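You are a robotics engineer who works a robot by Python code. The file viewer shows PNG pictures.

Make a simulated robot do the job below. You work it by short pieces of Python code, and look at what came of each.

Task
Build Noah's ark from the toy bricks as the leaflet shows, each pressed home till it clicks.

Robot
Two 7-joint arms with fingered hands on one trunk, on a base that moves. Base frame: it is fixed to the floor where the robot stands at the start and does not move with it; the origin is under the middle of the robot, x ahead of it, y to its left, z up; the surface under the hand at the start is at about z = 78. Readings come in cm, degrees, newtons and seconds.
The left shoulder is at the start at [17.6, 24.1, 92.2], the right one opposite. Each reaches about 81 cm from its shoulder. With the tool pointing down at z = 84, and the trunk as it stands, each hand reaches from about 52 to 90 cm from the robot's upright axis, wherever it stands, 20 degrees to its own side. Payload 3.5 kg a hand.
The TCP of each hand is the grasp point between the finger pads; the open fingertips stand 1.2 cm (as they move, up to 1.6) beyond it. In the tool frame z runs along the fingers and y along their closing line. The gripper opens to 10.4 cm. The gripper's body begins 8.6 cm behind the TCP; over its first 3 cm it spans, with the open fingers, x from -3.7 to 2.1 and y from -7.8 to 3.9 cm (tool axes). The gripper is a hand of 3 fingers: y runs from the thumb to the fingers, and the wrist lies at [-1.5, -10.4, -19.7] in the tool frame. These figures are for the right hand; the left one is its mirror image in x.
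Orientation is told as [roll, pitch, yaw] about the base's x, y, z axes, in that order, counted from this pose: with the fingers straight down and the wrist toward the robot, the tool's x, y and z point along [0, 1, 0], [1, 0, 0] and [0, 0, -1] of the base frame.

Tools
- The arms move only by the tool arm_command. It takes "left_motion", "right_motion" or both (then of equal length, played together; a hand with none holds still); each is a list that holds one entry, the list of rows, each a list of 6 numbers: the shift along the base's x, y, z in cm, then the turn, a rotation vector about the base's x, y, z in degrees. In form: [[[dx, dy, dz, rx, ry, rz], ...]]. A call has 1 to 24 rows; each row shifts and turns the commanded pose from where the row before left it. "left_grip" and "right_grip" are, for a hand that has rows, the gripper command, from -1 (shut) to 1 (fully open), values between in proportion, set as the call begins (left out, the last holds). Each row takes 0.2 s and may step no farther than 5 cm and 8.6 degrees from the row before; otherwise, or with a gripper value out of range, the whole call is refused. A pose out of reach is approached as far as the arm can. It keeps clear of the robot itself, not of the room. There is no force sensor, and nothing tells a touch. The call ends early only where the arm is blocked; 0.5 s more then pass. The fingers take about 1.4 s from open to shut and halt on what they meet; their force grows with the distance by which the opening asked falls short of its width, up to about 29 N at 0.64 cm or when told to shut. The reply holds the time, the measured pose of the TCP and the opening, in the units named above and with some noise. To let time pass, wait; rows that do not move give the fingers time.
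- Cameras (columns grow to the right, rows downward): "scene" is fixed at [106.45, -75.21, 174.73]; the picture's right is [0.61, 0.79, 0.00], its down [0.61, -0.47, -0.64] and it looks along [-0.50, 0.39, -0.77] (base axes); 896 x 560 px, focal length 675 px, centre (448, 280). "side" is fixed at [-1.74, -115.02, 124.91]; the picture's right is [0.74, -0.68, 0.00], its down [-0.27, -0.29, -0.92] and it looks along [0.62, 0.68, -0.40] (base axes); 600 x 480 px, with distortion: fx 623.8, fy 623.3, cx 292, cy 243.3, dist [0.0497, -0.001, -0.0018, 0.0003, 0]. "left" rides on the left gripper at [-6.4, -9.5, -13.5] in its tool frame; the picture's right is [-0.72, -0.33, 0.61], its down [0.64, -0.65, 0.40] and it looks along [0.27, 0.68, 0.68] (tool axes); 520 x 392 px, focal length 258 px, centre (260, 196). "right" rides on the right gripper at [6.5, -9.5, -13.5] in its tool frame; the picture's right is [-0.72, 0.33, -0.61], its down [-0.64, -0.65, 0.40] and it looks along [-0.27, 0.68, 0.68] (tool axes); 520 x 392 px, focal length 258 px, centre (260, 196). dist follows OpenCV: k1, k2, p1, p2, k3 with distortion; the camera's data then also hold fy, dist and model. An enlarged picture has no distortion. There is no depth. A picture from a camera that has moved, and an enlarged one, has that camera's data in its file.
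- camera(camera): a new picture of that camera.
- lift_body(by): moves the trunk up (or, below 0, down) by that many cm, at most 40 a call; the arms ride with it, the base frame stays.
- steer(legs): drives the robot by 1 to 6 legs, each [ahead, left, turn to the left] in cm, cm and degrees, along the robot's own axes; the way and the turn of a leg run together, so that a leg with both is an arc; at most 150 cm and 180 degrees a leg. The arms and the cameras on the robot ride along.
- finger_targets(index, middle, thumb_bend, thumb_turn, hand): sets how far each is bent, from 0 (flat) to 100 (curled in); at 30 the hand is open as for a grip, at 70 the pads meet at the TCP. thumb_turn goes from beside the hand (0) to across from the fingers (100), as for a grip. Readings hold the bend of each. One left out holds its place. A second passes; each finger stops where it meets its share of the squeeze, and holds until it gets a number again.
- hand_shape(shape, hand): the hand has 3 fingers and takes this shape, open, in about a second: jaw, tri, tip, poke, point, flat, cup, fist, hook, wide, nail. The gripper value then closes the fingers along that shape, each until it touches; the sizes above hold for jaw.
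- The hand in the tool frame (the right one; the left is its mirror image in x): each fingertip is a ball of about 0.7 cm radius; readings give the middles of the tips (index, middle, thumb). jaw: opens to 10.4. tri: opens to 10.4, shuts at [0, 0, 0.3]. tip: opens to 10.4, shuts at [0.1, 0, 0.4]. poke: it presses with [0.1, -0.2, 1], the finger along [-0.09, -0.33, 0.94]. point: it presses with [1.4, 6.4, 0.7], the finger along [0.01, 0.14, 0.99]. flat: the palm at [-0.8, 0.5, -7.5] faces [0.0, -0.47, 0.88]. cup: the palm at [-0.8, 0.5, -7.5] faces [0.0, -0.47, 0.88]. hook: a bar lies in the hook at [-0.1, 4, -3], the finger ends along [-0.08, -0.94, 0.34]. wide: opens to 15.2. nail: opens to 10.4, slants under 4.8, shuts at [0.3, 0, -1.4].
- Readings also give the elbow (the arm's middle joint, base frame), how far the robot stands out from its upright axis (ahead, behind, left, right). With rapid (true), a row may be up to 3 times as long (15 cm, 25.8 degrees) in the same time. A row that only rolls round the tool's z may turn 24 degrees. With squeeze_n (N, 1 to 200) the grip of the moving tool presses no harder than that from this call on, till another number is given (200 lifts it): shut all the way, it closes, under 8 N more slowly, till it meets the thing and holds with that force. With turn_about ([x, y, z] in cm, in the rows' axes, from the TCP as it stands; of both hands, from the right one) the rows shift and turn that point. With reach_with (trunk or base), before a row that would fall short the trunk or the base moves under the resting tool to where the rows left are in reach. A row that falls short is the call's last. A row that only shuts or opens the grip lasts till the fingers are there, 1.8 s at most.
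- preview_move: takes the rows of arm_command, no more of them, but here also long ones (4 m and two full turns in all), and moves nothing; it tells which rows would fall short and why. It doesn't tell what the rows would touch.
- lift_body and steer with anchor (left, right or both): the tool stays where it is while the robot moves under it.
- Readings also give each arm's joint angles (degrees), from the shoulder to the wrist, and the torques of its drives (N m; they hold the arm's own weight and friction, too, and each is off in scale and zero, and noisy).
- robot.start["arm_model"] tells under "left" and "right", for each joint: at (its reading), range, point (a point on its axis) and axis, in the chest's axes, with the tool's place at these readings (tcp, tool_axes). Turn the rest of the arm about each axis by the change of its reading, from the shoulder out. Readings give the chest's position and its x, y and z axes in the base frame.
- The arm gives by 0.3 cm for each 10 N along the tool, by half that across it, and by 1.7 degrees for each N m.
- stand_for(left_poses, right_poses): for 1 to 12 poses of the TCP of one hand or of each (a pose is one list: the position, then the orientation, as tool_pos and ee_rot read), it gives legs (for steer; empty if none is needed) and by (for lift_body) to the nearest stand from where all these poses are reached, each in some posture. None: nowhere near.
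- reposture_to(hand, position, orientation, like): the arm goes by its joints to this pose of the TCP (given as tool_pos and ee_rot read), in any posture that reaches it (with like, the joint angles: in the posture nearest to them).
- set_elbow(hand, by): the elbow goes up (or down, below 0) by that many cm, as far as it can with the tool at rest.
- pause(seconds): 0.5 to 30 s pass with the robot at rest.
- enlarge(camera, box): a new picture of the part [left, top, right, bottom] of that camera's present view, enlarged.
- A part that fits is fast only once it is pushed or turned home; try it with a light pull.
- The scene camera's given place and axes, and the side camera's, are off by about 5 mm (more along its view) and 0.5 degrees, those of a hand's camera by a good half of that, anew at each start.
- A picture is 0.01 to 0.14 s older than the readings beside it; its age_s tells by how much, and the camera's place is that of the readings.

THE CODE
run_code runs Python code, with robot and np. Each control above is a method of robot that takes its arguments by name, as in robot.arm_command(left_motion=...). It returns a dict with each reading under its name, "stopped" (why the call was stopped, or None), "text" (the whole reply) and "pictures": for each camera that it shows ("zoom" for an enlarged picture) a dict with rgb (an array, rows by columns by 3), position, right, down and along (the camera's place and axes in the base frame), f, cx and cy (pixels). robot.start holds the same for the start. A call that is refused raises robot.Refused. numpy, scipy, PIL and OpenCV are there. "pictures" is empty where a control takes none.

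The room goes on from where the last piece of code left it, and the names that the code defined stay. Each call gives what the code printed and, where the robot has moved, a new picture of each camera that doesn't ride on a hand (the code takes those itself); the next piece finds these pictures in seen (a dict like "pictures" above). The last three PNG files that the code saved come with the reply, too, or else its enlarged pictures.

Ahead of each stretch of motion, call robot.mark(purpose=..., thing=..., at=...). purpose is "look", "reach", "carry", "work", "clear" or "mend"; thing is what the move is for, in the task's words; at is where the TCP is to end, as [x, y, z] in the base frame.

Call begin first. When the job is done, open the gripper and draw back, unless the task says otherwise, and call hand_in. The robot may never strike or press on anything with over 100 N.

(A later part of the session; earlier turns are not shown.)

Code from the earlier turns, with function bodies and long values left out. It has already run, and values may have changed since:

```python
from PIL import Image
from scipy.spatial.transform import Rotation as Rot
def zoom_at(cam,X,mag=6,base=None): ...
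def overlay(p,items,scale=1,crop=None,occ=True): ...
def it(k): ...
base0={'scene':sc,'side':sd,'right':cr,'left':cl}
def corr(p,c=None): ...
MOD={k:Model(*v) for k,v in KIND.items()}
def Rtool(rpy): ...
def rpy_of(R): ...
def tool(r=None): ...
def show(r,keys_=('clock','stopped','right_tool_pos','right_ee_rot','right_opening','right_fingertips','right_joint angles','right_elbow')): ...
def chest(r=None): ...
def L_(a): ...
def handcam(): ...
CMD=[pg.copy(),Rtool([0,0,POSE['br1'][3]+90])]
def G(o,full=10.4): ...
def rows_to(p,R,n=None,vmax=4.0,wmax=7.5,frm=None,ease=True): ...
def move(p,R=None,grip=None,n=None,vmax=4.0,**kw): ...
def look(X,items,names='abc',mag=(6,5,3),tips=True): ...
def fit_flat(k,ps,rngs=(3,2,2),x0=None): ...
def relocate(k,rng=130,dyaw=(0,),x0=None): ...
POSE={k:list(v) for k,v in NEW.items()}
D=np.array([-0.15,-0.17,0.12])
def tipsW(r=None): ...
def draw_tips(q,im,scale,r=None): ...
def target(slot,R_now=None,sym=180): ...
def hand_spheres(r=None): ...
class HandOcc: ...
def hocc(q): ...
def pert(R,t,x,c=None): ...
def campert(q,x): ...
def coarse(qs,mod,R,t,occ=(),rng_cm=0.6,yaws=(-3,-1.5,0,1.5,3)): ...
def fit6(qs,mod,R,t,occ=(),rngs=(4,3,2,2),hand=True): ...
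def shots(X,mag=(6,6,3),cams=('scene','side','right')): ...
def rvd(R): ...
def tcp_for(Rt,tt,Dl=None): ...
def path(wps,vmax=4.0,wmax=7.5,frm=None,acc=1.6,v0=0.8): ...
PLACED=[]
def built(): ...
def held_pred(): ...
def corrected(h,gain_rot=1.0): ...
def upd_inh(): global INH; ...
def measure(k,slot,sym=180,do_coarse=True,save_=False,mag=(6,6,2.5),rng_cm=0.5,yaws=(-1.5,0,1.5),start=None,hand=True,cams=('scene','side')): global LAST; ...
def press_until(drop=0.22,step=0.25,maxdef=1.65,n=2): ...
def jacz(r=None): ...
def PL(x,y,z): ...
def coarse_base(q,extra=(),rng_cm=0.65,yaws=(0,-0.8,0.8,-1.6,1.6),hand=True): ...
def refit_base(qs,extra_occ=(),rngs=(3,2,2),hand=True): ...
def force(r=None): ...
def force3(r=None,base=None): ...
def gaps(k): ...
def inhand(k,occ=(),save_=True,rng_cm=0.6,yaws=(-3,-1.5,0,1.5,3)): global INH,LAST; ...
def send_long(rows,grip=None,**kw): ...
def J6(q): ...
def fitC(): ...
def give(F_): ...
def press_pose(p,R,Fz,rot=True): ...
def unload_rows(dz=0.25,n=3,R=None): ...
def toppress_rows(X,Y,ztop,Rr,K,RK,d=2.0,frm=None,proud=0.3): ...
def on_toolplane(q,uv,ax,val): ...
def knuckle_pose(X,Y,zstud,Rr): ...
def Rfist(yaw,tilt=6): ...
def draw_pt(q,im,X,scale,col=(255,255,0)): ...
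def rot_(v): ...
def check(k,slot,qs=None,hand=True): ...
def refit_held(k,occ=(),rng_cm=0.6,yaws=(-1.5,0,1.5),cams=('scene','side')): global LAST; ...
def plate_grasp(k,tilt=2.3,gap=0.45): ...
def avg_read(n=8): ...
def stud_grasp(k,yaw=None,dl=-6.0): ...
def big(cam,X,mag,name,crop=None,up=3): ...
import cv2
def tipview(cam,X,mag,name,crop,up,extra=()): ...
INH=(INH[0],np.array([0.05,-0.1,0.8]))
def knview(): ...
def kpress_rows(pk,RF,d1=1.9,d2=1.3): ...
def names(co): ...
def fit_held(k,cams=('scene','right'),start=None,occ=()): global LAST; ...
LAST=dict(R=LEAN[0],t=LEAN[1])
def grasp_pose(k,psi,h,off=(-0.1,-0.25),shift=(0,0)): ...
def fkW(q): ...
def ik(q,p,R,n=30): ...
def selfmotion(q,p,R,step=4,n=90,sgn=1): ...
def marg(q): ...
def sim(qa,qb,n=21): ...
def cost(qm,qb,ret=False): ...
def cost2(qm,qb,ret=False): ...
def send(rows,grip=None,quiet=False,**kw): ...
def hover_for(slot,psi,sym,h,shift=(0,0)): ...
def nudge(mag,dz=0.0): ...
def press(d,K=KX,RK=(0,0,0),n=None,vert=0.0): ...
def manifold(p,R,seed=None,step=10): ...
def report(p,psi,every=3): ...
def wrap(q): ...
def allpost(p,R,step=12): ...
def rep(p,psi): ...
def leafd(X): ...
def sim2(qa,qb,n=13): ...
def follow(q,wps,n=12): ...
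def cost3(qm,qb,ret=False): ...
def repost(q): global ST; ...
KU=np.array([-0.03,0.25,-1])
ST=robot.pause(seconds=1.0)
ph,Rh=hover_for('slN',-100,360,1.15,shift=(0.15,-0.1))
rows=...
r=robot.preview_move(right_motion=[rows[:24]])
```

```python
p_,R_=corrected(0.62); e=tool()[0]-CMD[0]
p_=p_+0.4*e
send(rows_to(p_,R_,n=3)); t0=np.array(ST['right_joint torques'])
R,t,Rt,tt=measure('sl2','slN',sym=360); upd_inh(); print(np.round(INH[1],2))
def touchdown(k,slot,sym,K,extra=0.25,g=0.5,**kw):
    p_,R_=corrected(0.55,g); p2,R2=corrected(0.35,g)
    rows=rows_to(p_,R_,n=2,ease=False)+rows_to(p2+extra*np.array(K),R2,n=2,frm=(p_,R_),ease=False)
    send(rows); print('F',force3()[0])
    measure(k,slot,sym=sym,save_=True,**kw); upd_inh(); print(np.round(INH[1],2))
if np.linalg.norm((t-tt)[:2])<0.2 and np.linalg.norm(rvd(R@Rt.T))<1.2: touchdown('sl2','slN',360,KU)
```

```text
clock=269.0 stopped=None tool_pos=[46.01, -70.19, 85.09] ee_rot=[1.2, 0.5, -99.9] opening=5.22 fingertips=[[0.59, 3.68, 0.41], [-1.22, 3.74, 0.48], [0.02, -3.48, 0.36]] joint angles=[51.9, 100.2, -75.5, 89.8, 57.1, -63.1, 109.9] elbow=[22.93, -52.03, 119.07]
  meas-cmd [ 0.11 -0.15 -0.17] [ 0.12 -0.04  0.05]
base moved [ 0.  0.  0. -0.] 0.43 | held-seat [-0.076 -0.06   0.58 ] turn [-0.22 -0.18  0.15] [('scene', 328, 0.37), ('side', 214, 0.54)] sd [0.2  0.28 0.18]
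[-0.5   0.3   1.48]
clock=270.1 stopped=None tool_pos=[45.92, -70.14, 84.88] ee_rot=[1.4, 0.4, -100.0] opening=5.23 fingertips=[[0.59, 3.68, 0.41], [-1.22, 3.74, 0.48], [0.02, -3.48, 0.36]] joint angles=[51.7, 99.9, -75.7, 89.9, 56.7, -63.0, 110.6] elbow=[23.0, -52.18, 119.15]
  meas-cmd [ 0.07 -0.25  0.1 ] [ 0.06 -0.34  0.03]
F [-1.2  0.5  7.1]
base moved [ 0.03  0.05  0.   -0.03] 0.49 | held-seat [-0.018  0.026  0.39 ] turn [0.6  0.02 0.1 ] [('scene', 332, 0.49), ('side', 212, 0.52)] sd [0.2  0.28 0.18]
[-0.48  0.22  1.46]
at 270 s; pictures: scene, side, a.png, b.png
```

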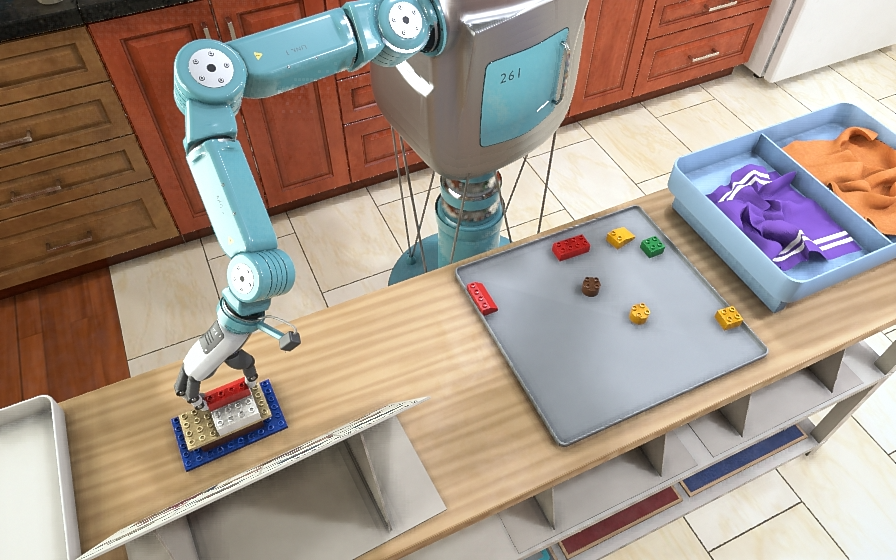

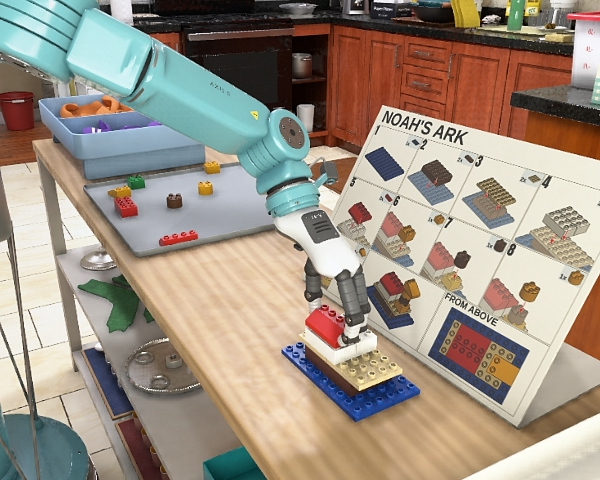

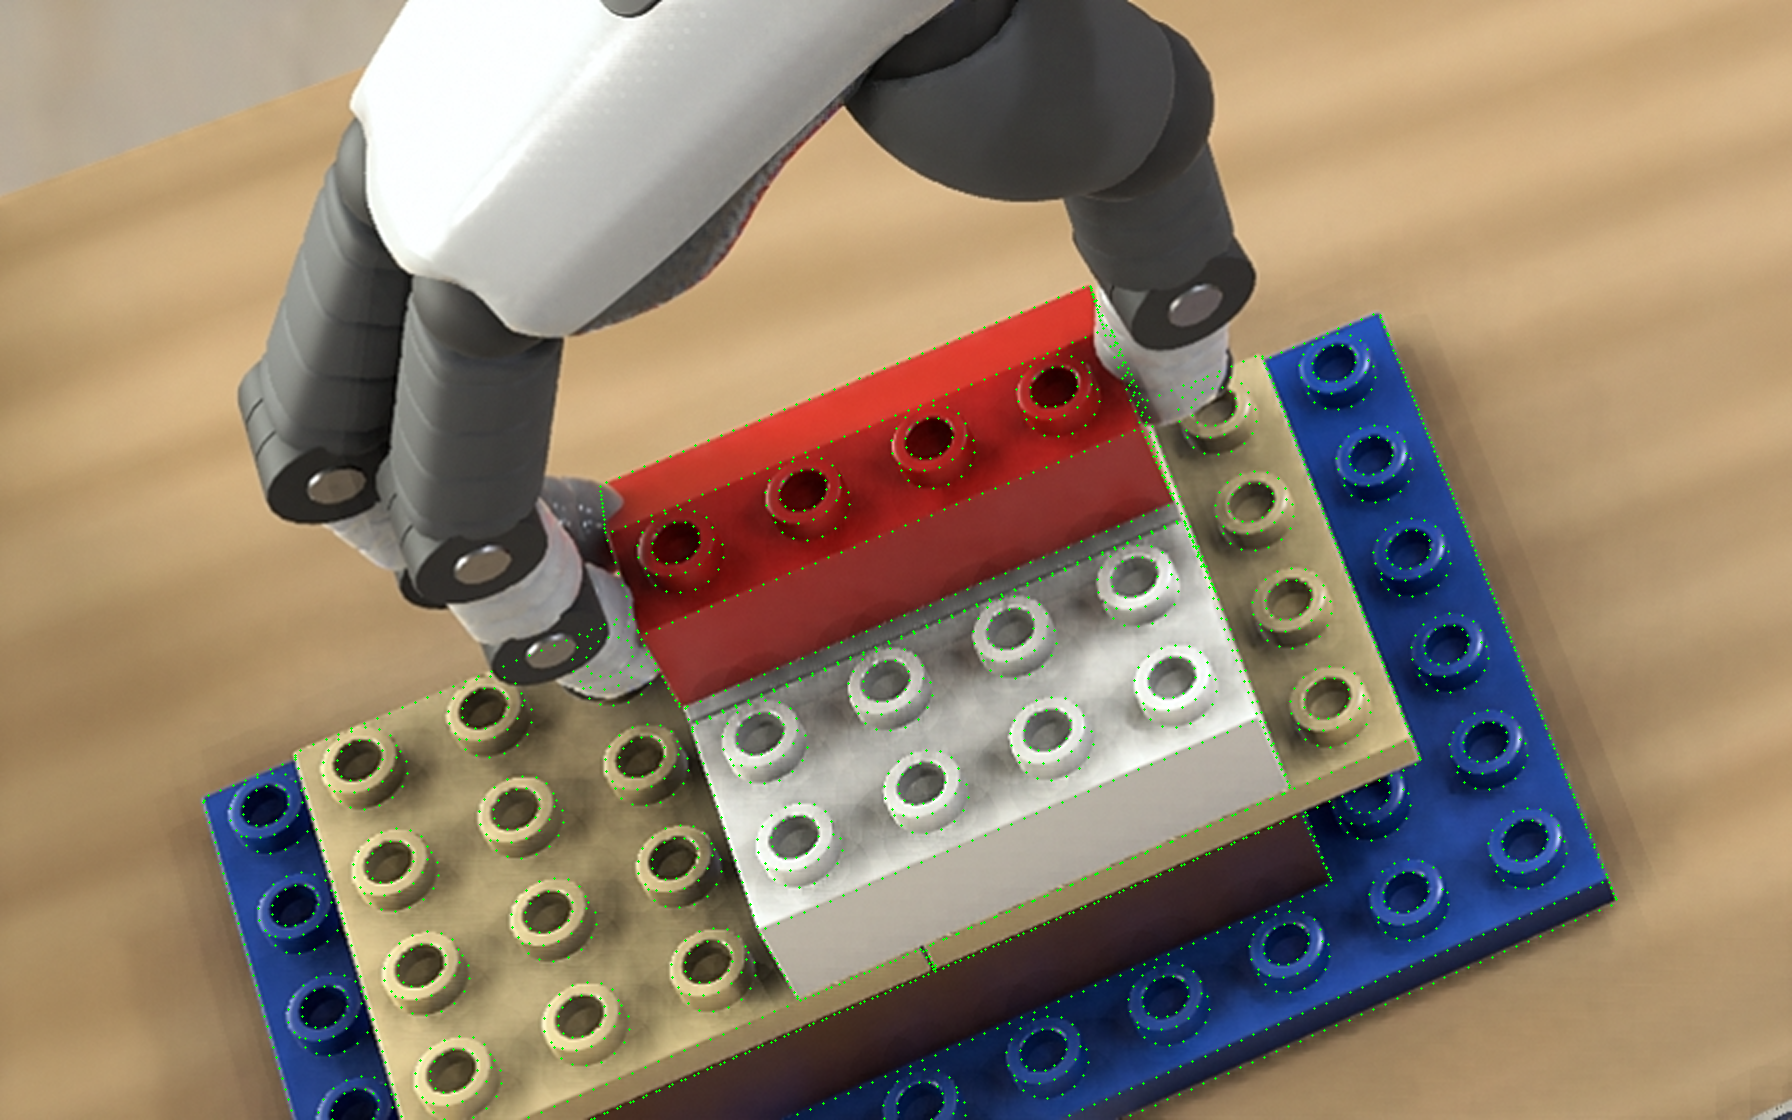

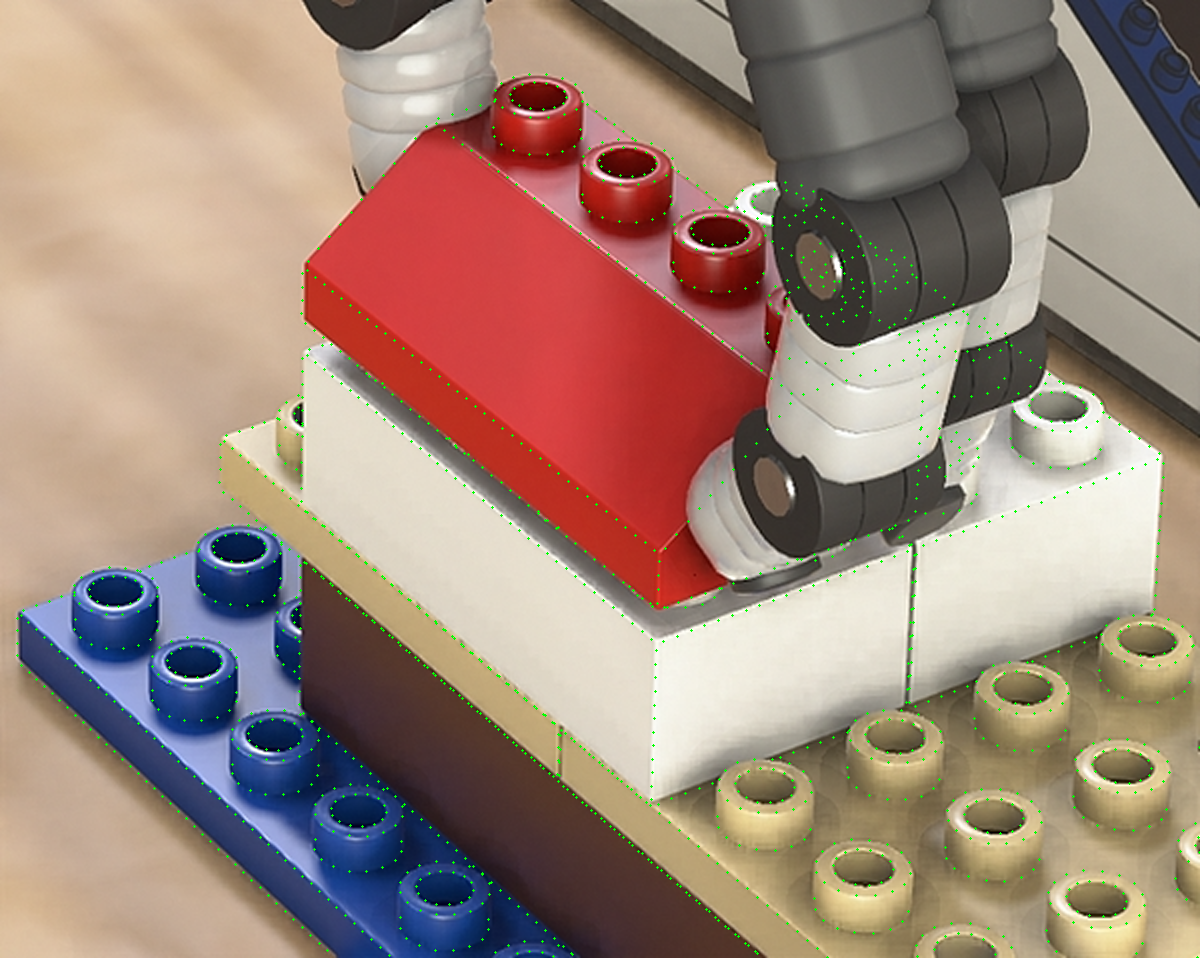

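```python
robot.mark(purpose='work',thing='red slope',at=L_(tool()[0]-[0,0,0.4]))
PRE=(CMD[0].copy(),CMD[1].copy())
press(1.4,(-0.06,0.2,-1),(0.5,0.4,0.2),vert=0.6)
R,t,Rt,tt=measure('sl2','slN',sym=360,save_=True,start=(LAST['Rt'],LAST['tt']+[0,0,0.15])); upd_inh(); print(np.round(INH[1],2))
```

```text
clock=271.4 stopped=None tool_pos=[45.89, -70.12, 84.36] ee_rot=[1.4, -0.3, -99.8] opening=5.26 fingertips=[[0.59, 3.68, 0.41], [-1.13, 3.66, 0.33], [0.02, -3.48, 0.36]] joint angles=[51.0, 99.0, -76.2, 89.2, 55.7, -62.1, 111.6] elbow=[23.2, -52.08, 118.97]
  meas-cmd [ 0.12 -0.51  1.58] [-1.33 -0.78 -0.05]
F [ 1.1 -3.8 28.7]
base moved [0. 0. 0. 0.] 0.49 | held-seat [-0.015  0.03   0.042] turn [0.65 0.28 0.07] [('scene', 331, 0.49), ('side', 210, 0.52)] sd [0.21 0.28 0.18]
[-0.45  0.21  1.29]
at 271 s; pictures: scene, side, a.png, b.png
```

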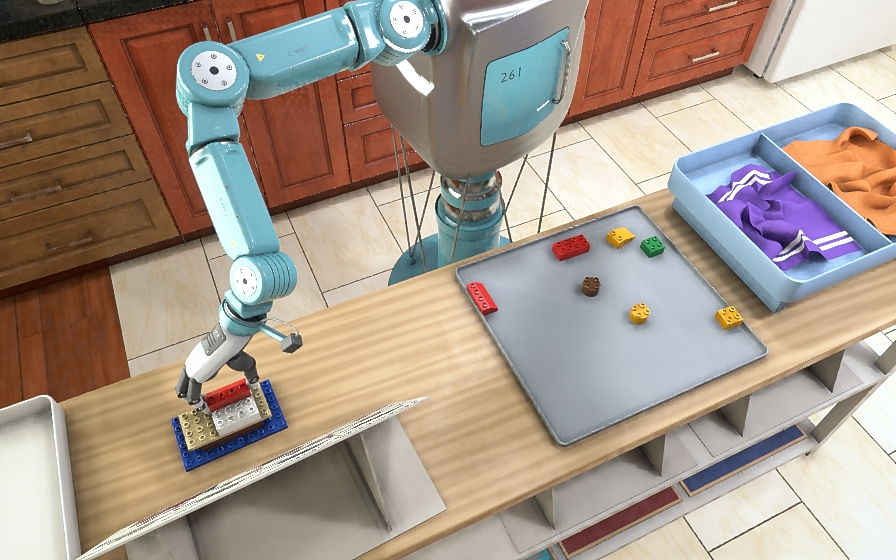

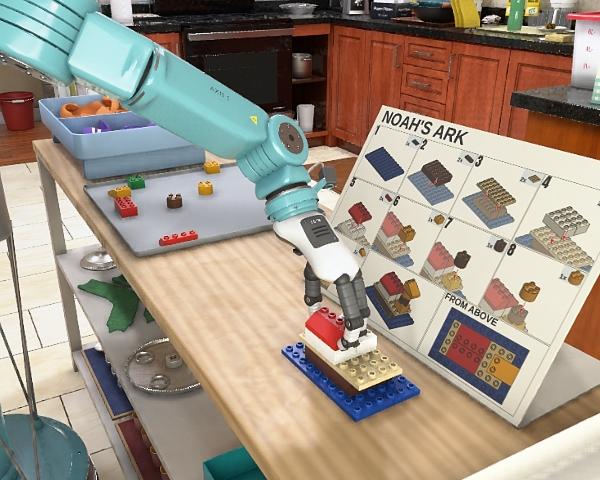

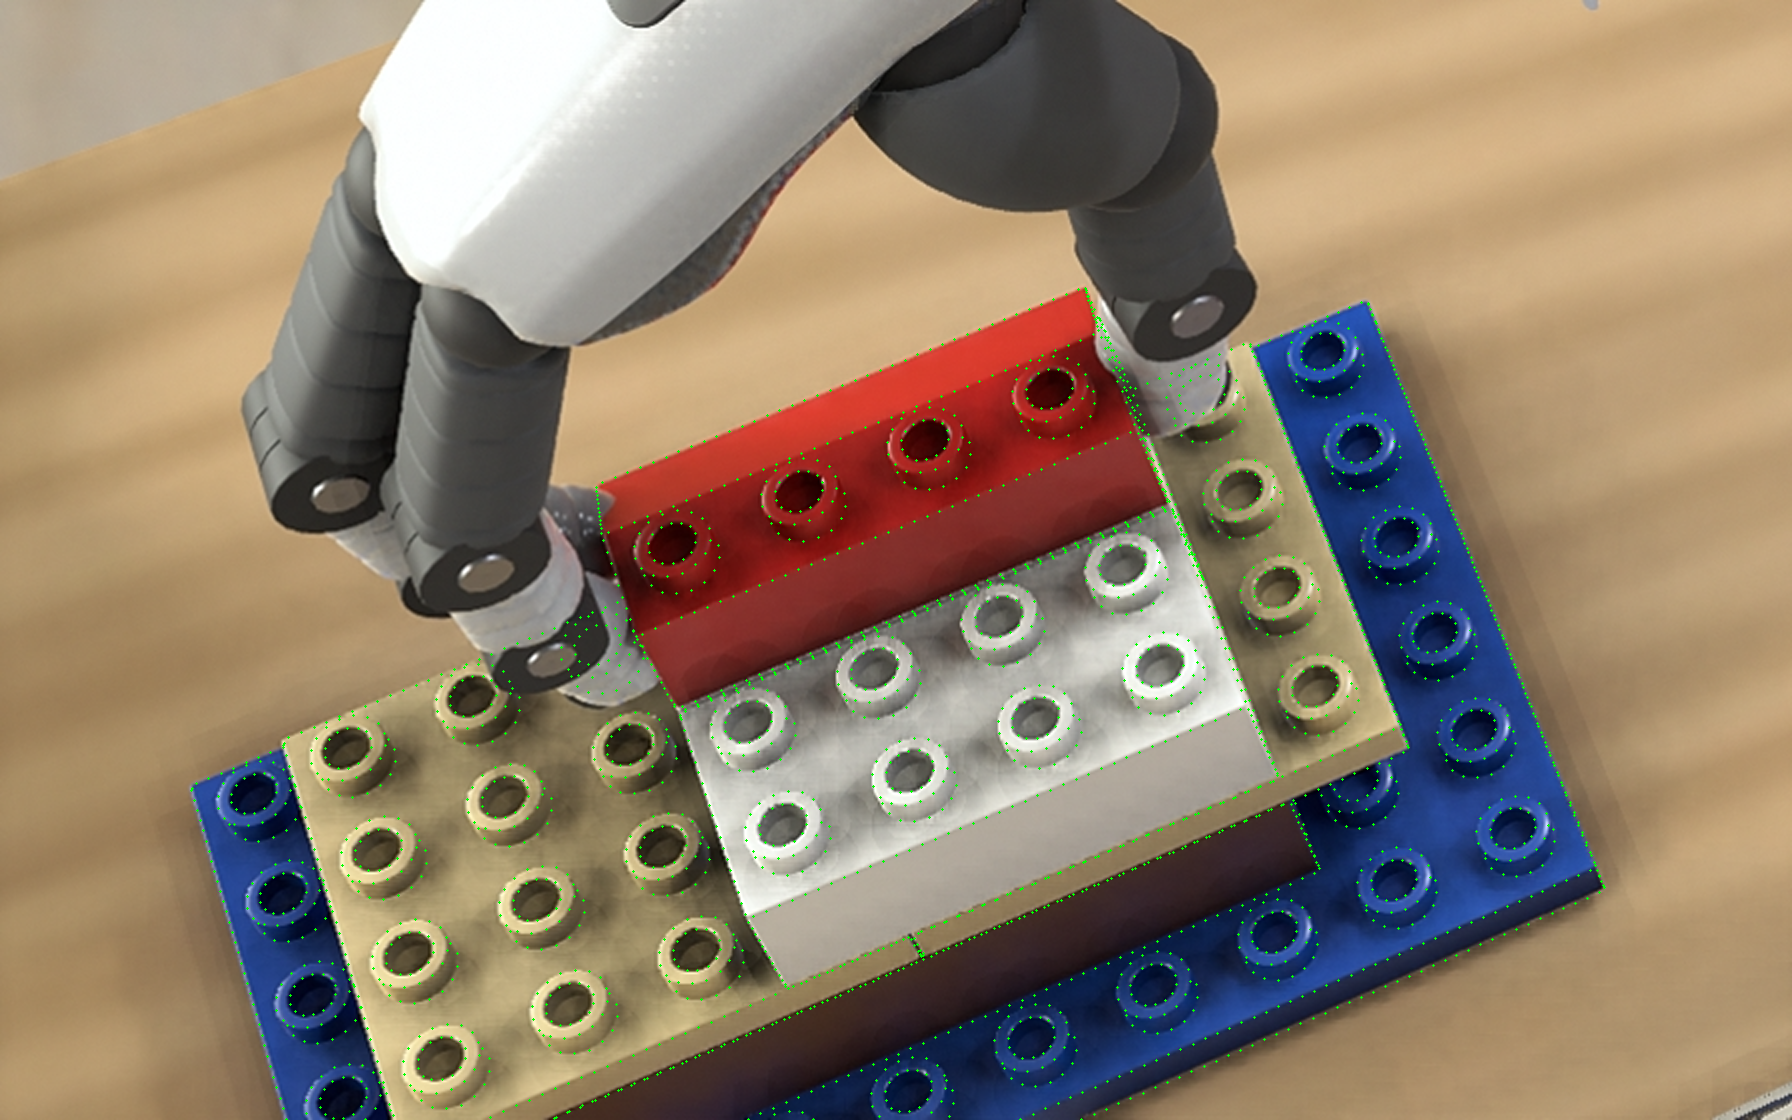

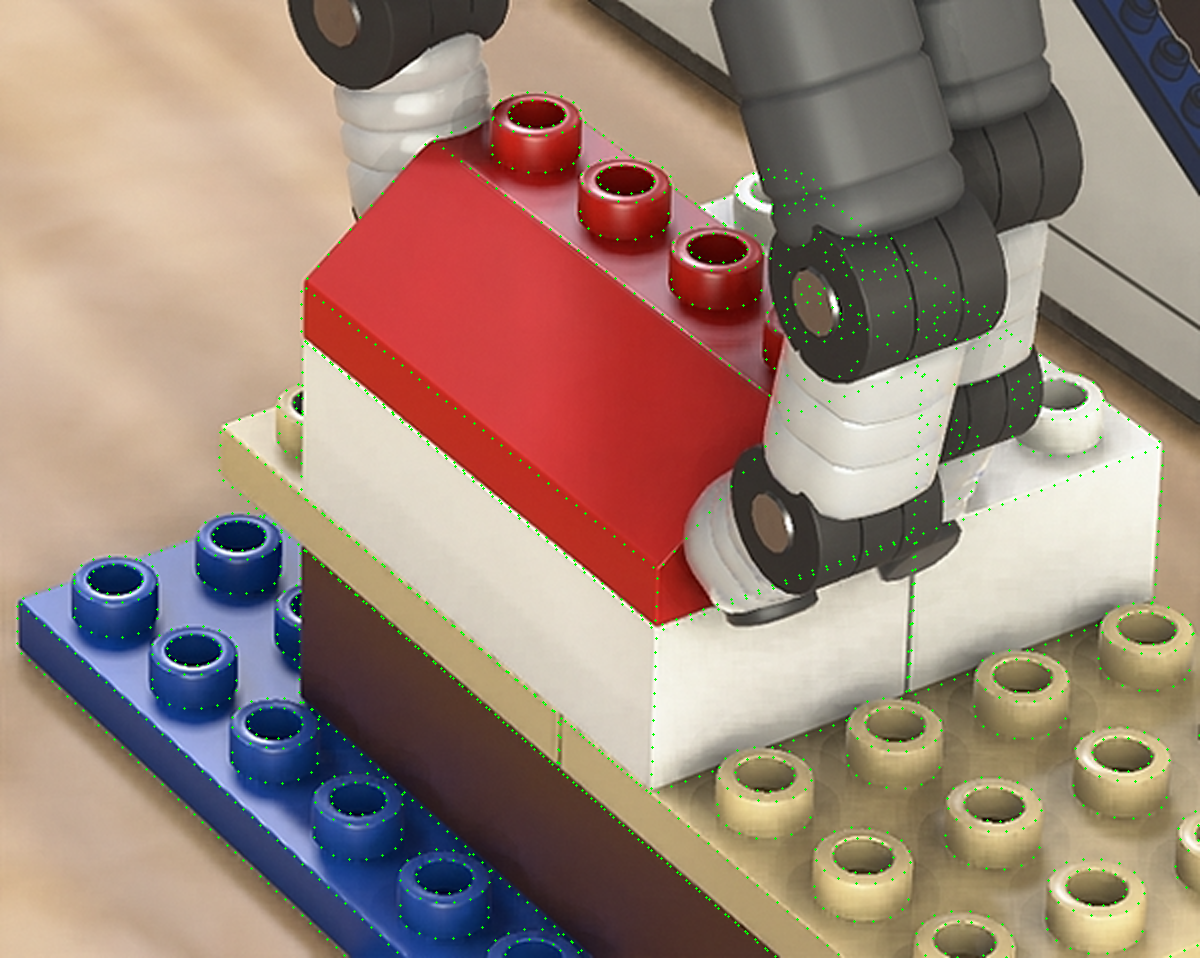

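```python
PLACED.append(('sl2','slN'))
pm,Rm=tool()
robot.mark(purpose='clear',thing='red slope',at=L_(pm+[0,0,5]))
send(rows_to(pm+[-0.03,0.1,0.1],PRE[1],n=4,ease=False)); print(force3()[0])
send([[0]*6],G(8.0))
pg,Rg=grasp_pose('sl1',POSE['sl1'][3]-180,1.55,off=(0,-0.1),shift=(0,-0.05)); print(pg,rpy_of(Rg))
rows=path([(CMD[0]+[0,0,4.0],CMD[1]),((51,-46,88),Rtool([0,0,-50])),(pg+[0,-3,5],Rg),(pg+[0,0,2.8],Rg),(pg,Rg)],vmax=4.5,wmax=8.0)
print(len(rows),robot.preview_move(right_motion=[rows[:24]])['text'])
print(robot.stand_for(right_poses=[L_(np.r_[pg+[0,0,5],rpy_of(Rg)]),L_(np.r_[pg,rpy_of(Rg)]),[48.5,-71,85,0,0,-100]]))
```

```text
clock=272.7 stopped=None tool_pos=[46.02, -70.11, 84.57] ee_rot=[1.2, -0.2, -99.7] opening=5.22 fingertips=[[0.59, 3.68, 0.41], [-1.13, 3.66, 0.33], [0.02, -3.48, 0.36]] joint angles=[51.0, 99.5, -75.8, 89.9, 55.8, -62.5, 111.5] elbow=[23.46, -52.13, 118.83]
  meas-cmd [ 0.16 -0.09  0.11] [-0.5  -0.04  0.33]
[-0.1  0.1  2.2]
clock=274.2 stopped=None tool_pos=[45.91, -70.11, 84.51] ee_rot=[1.2, 0.2, -99.6] opening=7.97 fingertips=[[0.62, 4.74, 0.36], [-1.02, 4.81, 0.41], [0.01, -4.79, 0.29]] joint angles=[50.9, 99.5, -75.9, 89.8, 56.0, -62.4, 111.4] elbow=[23.46, -52.13, 118.83]
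  meas-cmd [ 0.05 -0.09  0.05] [-0.11 -0.11  0.43]
[ 52.59791583 -25.18300653  79.84218859] [  0.           0.         -13.01236245]
16 right hand would fall short: row 12, 13 (row 12: joint 4 at its end (1 is at the shoulder); short by 3.0 cm and 6.0 degrees; another posture of the arm reaches the last pose; with reach_with the robot looks for a place from which the rows are in reach)
right fingertips at the last pose, as now bent (base frame): [[57.4, -25.8, 79.4], [57.1, -27.4, 79.4], [48.0, -24.2, 79.5]]
{'stopped': None, 'text': 'legs: [[-7.5, -7.5, 0.0]]\nby: 0.0', 'legs': [[-7.5, -7.5, 0.0]], 'by': 0.0, 'pictures': {}}
at 274 s; pictures: scene, side
```

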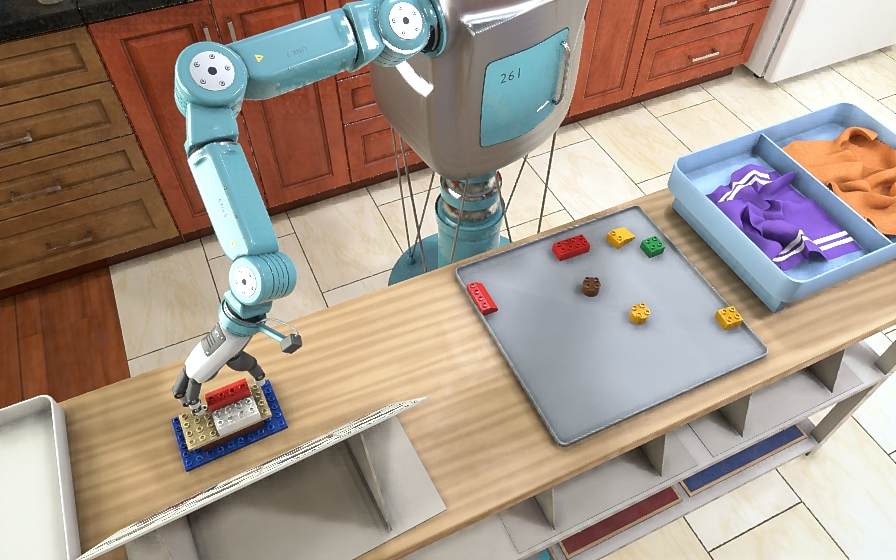

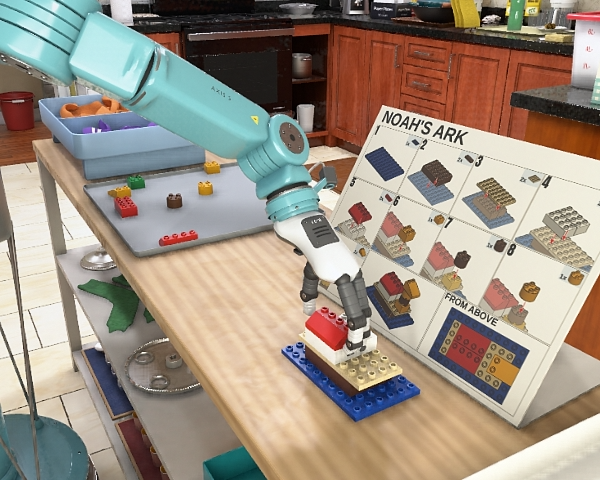

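```python
def tiltx(R,a): return R@Rot.from_rotvec(np.radians([a,0,0])).as_matrix()
Rt10=tiltx(Rg,10); print(rpy_of(Rt10), Rt10@np.array([-1.5,-10.4,-19.7]))
wps=[(CMD[0]+[0,0,4.0],CMD[1]),((51,-46,87.5),tiltx(Rtool([0,0,-50]),5)),(pg+[0,-2.5,5],tiltx(Rg,12)),(pg+[0,0,3.0],tiltx(Rg,6))]
rows=path(wps,vmax=4.5,wmax=8.0); rows2=rows_to(pg,Rg,n=4,frm=wps[-1])
print(len(rows),robot.preview_move(right_motion=[rows+rows2])['text'])
Q=follow(np.array(ST['right_joint angles']),wps+[(pg,Rg)],6); print(np.round(Q[::2]))
```

```text
[ 7.95138670e-16  1.00000000e+01 -1.30123624e+01] [-6.98371707  0.07437248 21.20665378]
16 every row is in reach
right fingertips at the last pose, as now bent (base frame): [[57.4, -25.7, 79.4], [57.1, -27.4, 79.4], [48.0, -24.2, 79.5]]
[[ 51. 100. -75.  90.  56. -63. 111.]
 [ 52. 101. -74.  91.  57. -65. 109.]
 [ 53. 103. -73.  92.  58. -66. 108.]
 [ 53. 106. -73. 102.  56. -66. 108.]
 [ 52. 107. -72. 117.  50. -64. 106.]
 [ 52. 105. -71. 128.  45. -65. 103.]
 [ 51. 100. -69. 135.  42. -67.  97.]
 [ 51.  93. -68. 139.  41. -70.  91.]
 [ 52.  83. -67. 140.  41. -75.  84.]
 [ 52.  77. -68. 141.  39. -78.  81.]
 [ 50.  75. -69. 141.  34. -79.  84.]
 [ 49.  73. -70. 142.  28. -80.  86.]
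 [ 47.  72. -72. 142.  23. -80.  88.]
 [ 45.  71. -73. 142.  18. -80.  90.]
 [ 43.  70. -75. 141.  12. -79.  91.]]
at 274 s; pictures: scene, side
```

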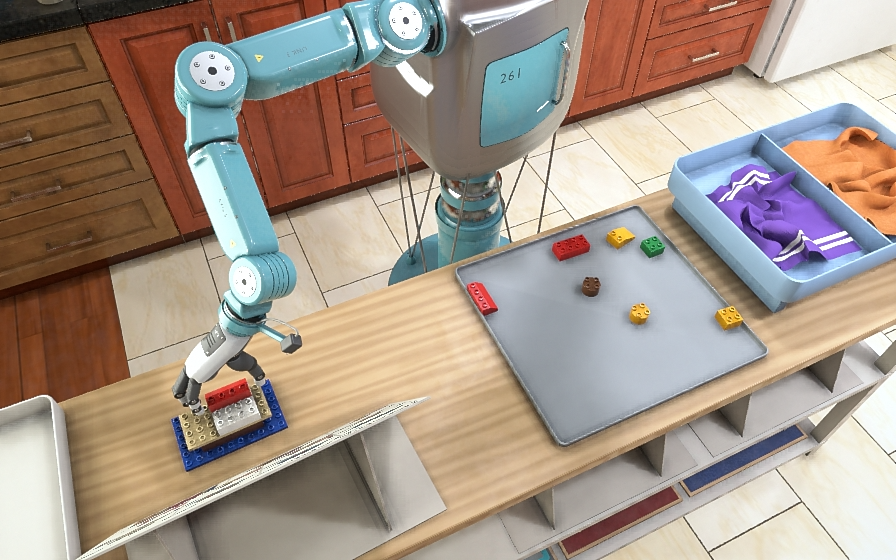

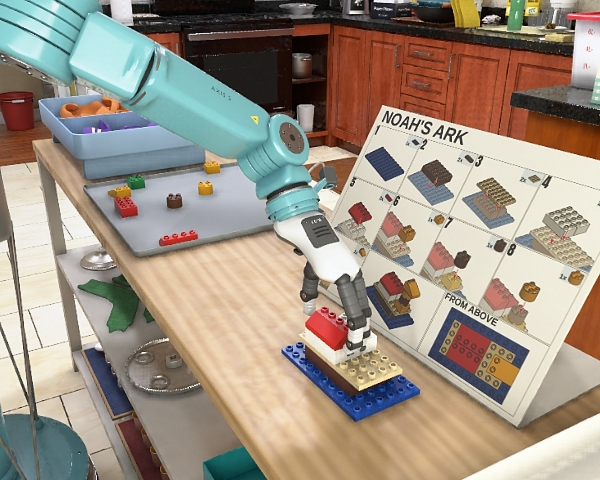

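```python
robot.mark(purpose='reach',thing='red slope',at=L_(pg))
send(rows,G(8.5)); gaps('sl1')
qs=shots(PL(1.6,0,4.5),(6,6,2.5),('scene','side')); refit_base(qs); print(np.round(POSE['base'],2))
for k,s in PLACED[4:]: check(k,s,qs)
Image.fromarray(cv2.resize(np.ascontiguousarray(qs[1]['rgb']),None,fx=2,fy=2,interpolation=cv2.INTER_CUBIC)).save('d.png')
q=corr(zoom_at('scene',np.array(POSE['sl1'][:3])+[0,0,2],6,base0['scene'])); im=overlay(q,[it('sl1')],1.5); draw_tips(q,im,1.5); Image.fromarray(im).save('a.png')
q=corr(zoom_at('side',np.array(POSE['sl1'][:3])+[0,0,2],6,base0['side'])); im=overlay(q,[it('sl1')],1.5); draw_tips(q,im,1.5); Image.fromarray(im).save('b.png')
```

```text
clock=277.6 stopped=None tool_pos=[52.64, -25.17, 82.86] ee_rot=[0.0, 6.0, -12.7] opening=8.37 fingertips=[[0.56, 5.01, 0.45], [-1.09, 4.91, 0.4], [-0.02, -5.09, 0.29]] joint angles=[51.3, 72.5, -74.3, 142.5, 26.5, -80.0, 87.7] elbow=[32.71, -49.74, 108.86]
  meas-cmd [0.04 0.01 0.02] [-0.   -0.    0.31]
tips in brick frame [[-5.07, -0.66, 3.6], [-4.99, 0.99, 3.66], [4.95, -0.02, 4.81]]
[ 46.92 -71.94  77.78  79.48]
whN off seat [-0.001  0.024  0.072] turn [ 0.14 -0.07 -0.03] [('scene', 64, 0.49), ('side', 145, 0.25)]
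whF off seat [-0.002  0.007  0.013] turn [ 0.08  0.04 -0.02] [('scene', 510, 0.28), ('side', 244, 0.26)]
slN off seat [-0.004  0.034  0.041] turn [ 0.72  0.11 -0.02] [('scene', 401, 0.5), ('side', 329, 0.5)]
at 278 s; pictures: scene, side, d.png, a.png, b.png
```

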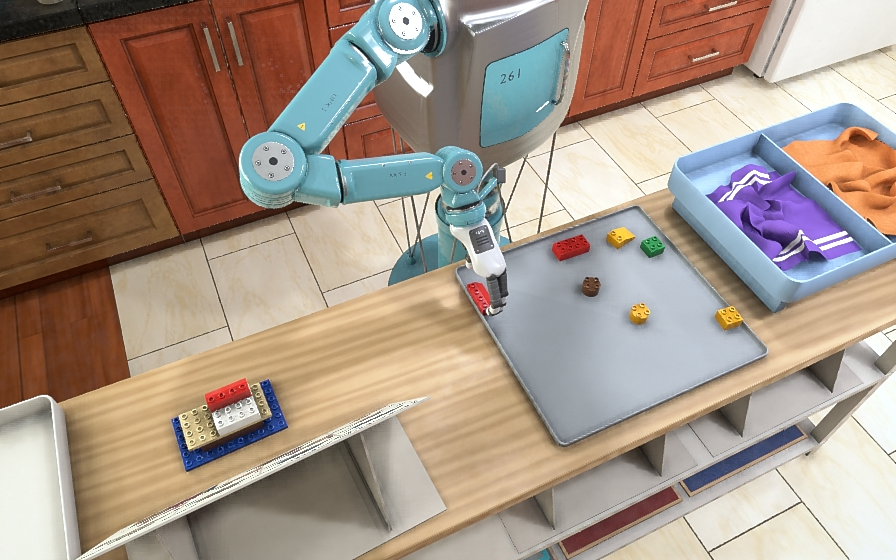

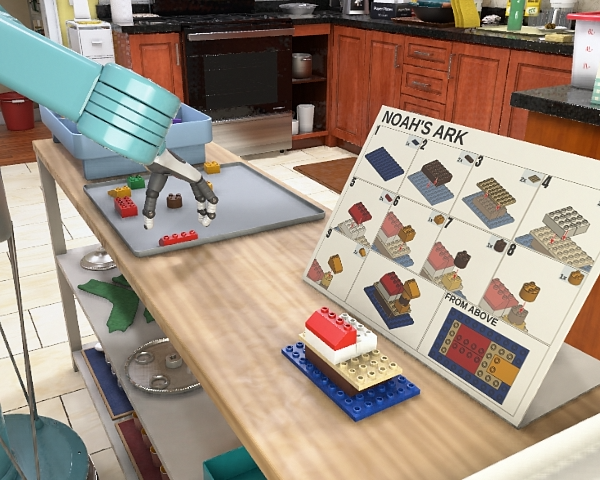

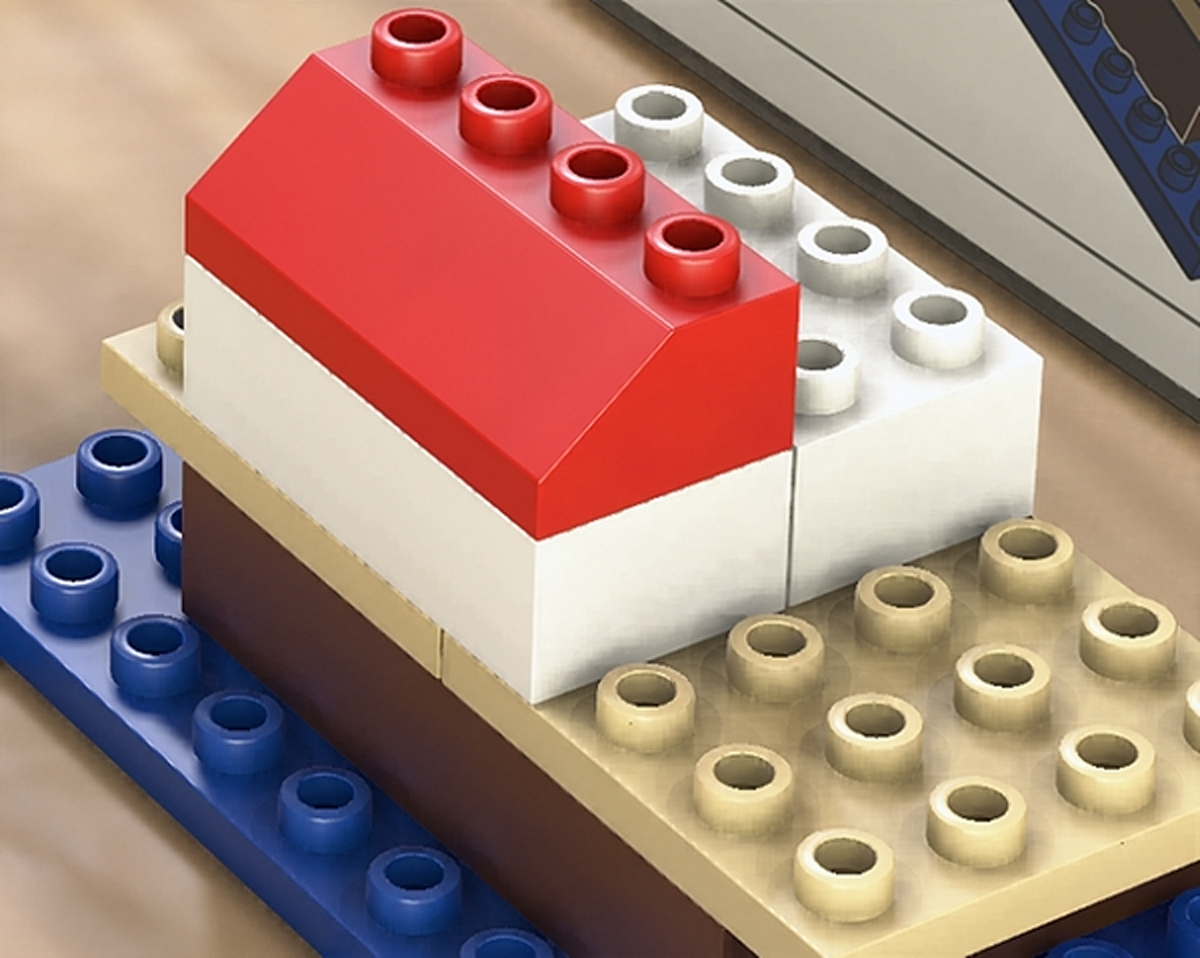

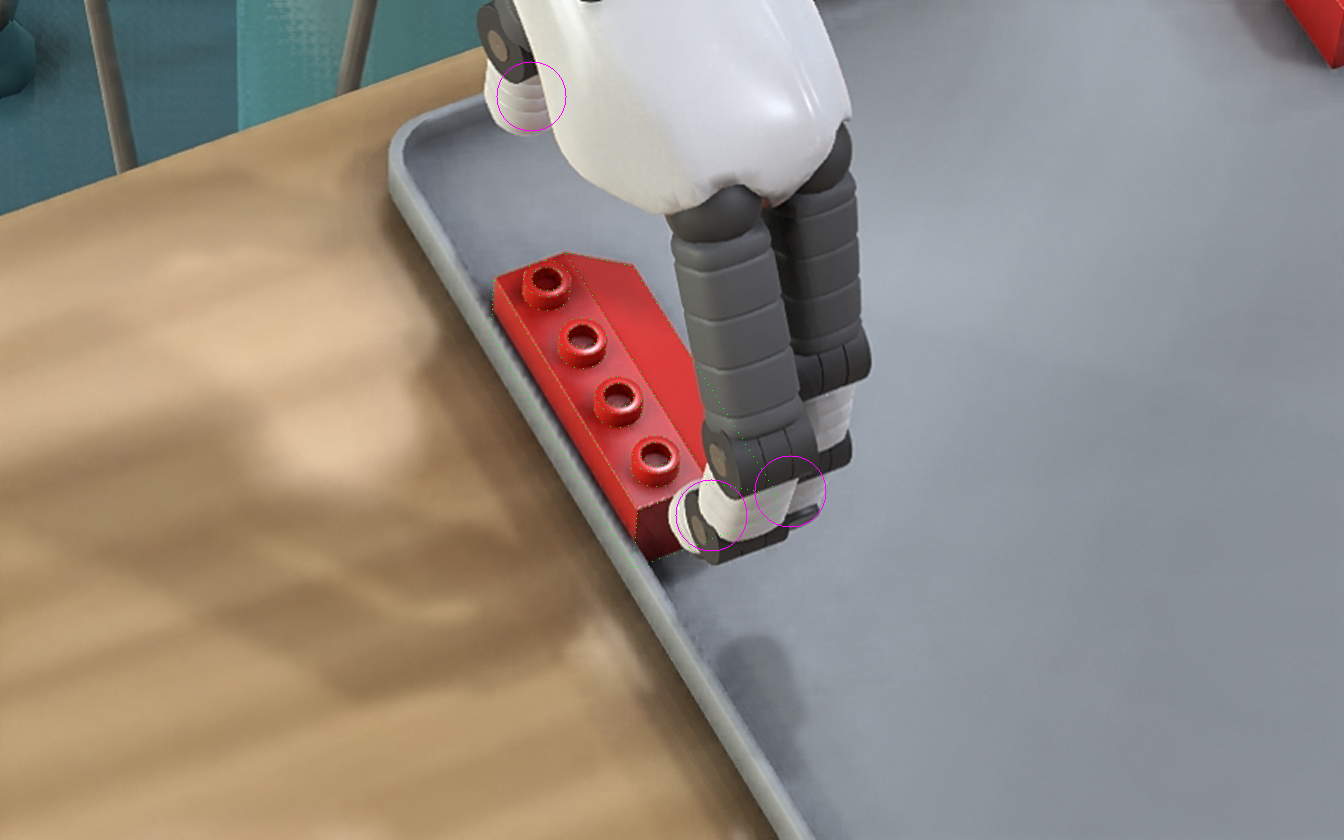

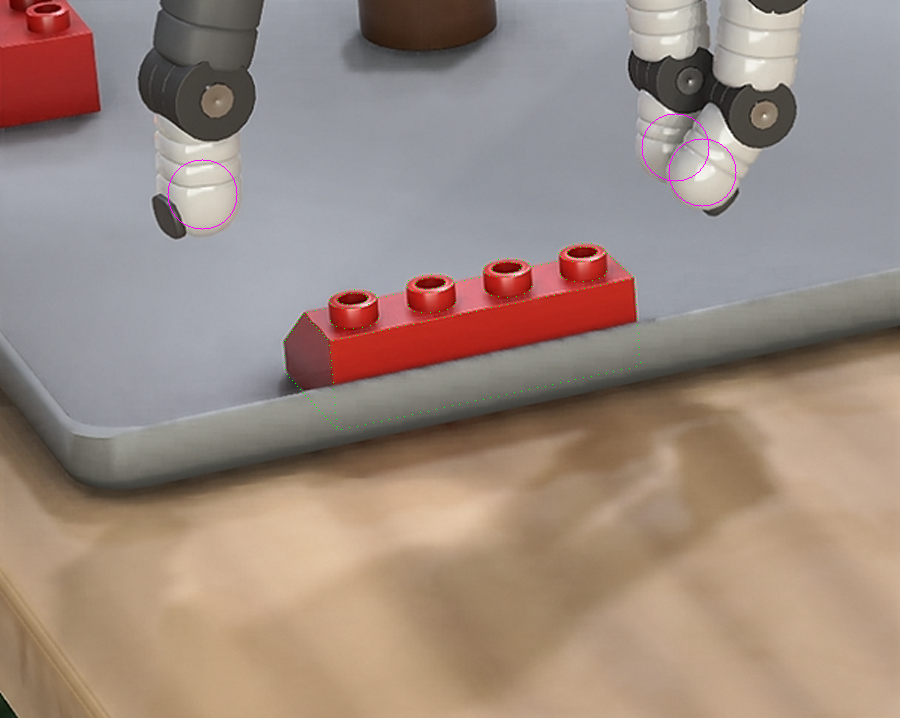

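```python
pg,Rg=grasp_pose('sl1',POSE['sl1'][3]-180,1.55,off=(0,0.0),shift=(0,-0.2))
send(rows_to(pg,Rg,n=4)); gaps('sl1')
q=corr(zoom_at('scene',np.array(POSE['sl1'][:3])+[0,0,2],6,base0['scene'])); im=overlay(q,[it('sl1')],1.5); draw_tips(q,im,1.5); Image.fromarray(im).save('d.png')
T=(tipsW()-D-it('sl1')[2])@it('sl1')[1]
if not ST['stopped'] and T[0,1]>-0.95 and T[0,2]<1.3:
    send([[0]*6],-1); gaps('sl1'); print(ST['right_bend'])
    inhand('sl1'); 
```

```text
clock=279.0 stopped=None tool_pos=[52.66, -25.1, 79.85] ee_rot=[0.0, 0.0, -13.0] opening=8.37 fingertips=[[0.56, 5.01, 0.45], [-1.11, 4.92, 0.38], [-0.02, -5.09, 0.29]] joint angles=[44.4, 70.1, -78.3, 140.6, 9.7, -79.0, 93.3] elbow=[32.12, -49.52, 106.8]
  meas-cmd [ 0.13 -0.09  0.01] [-0.   -0.    0.01]
tips in brick frame [[-5.15, -0.71, 1.11], [-5.06, 0.96, 1.18], [4.95, -0.12, 1.27]]
clock=280.6 stopped=None tool_pos=[52.7, -25.11, 79.88] ee_rot=[0.0, 0.1, -12.9] opening=5.87 fingertips=[[0.62, 3.83, 0.36], [-1.04, 3.83, 0.38], [-0.03, -3.48, 0.32]] joint angles=[44.5, 70.2, -78.2, 140.6, 9.9, -78.9, 93.2] elbow=[32.12, -49.52, 106.8]
  meas-cmd [ 0.17 -0.1   0.04] [0.02 0.1  0.11]
tips in brick frame [[-4.01, -0.77, 1.22], [-4.01, 0.89, 1.2], [3.3, -0.11, 1.27]]
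[46.0, 46.0, 48.0, 100.0]
moved by [0.2  0.06 0.03] [ 1.23  0.07 -0.02] [('scene', 225, 0.7), ('side', 255, 0.44)] [0.01 0.02 0.02 0.76 0.32 0.33]
in hand [-0.05 -0.    1.56]
at 281 s; pictures: scene, side, a.png, b.png, c.png
```

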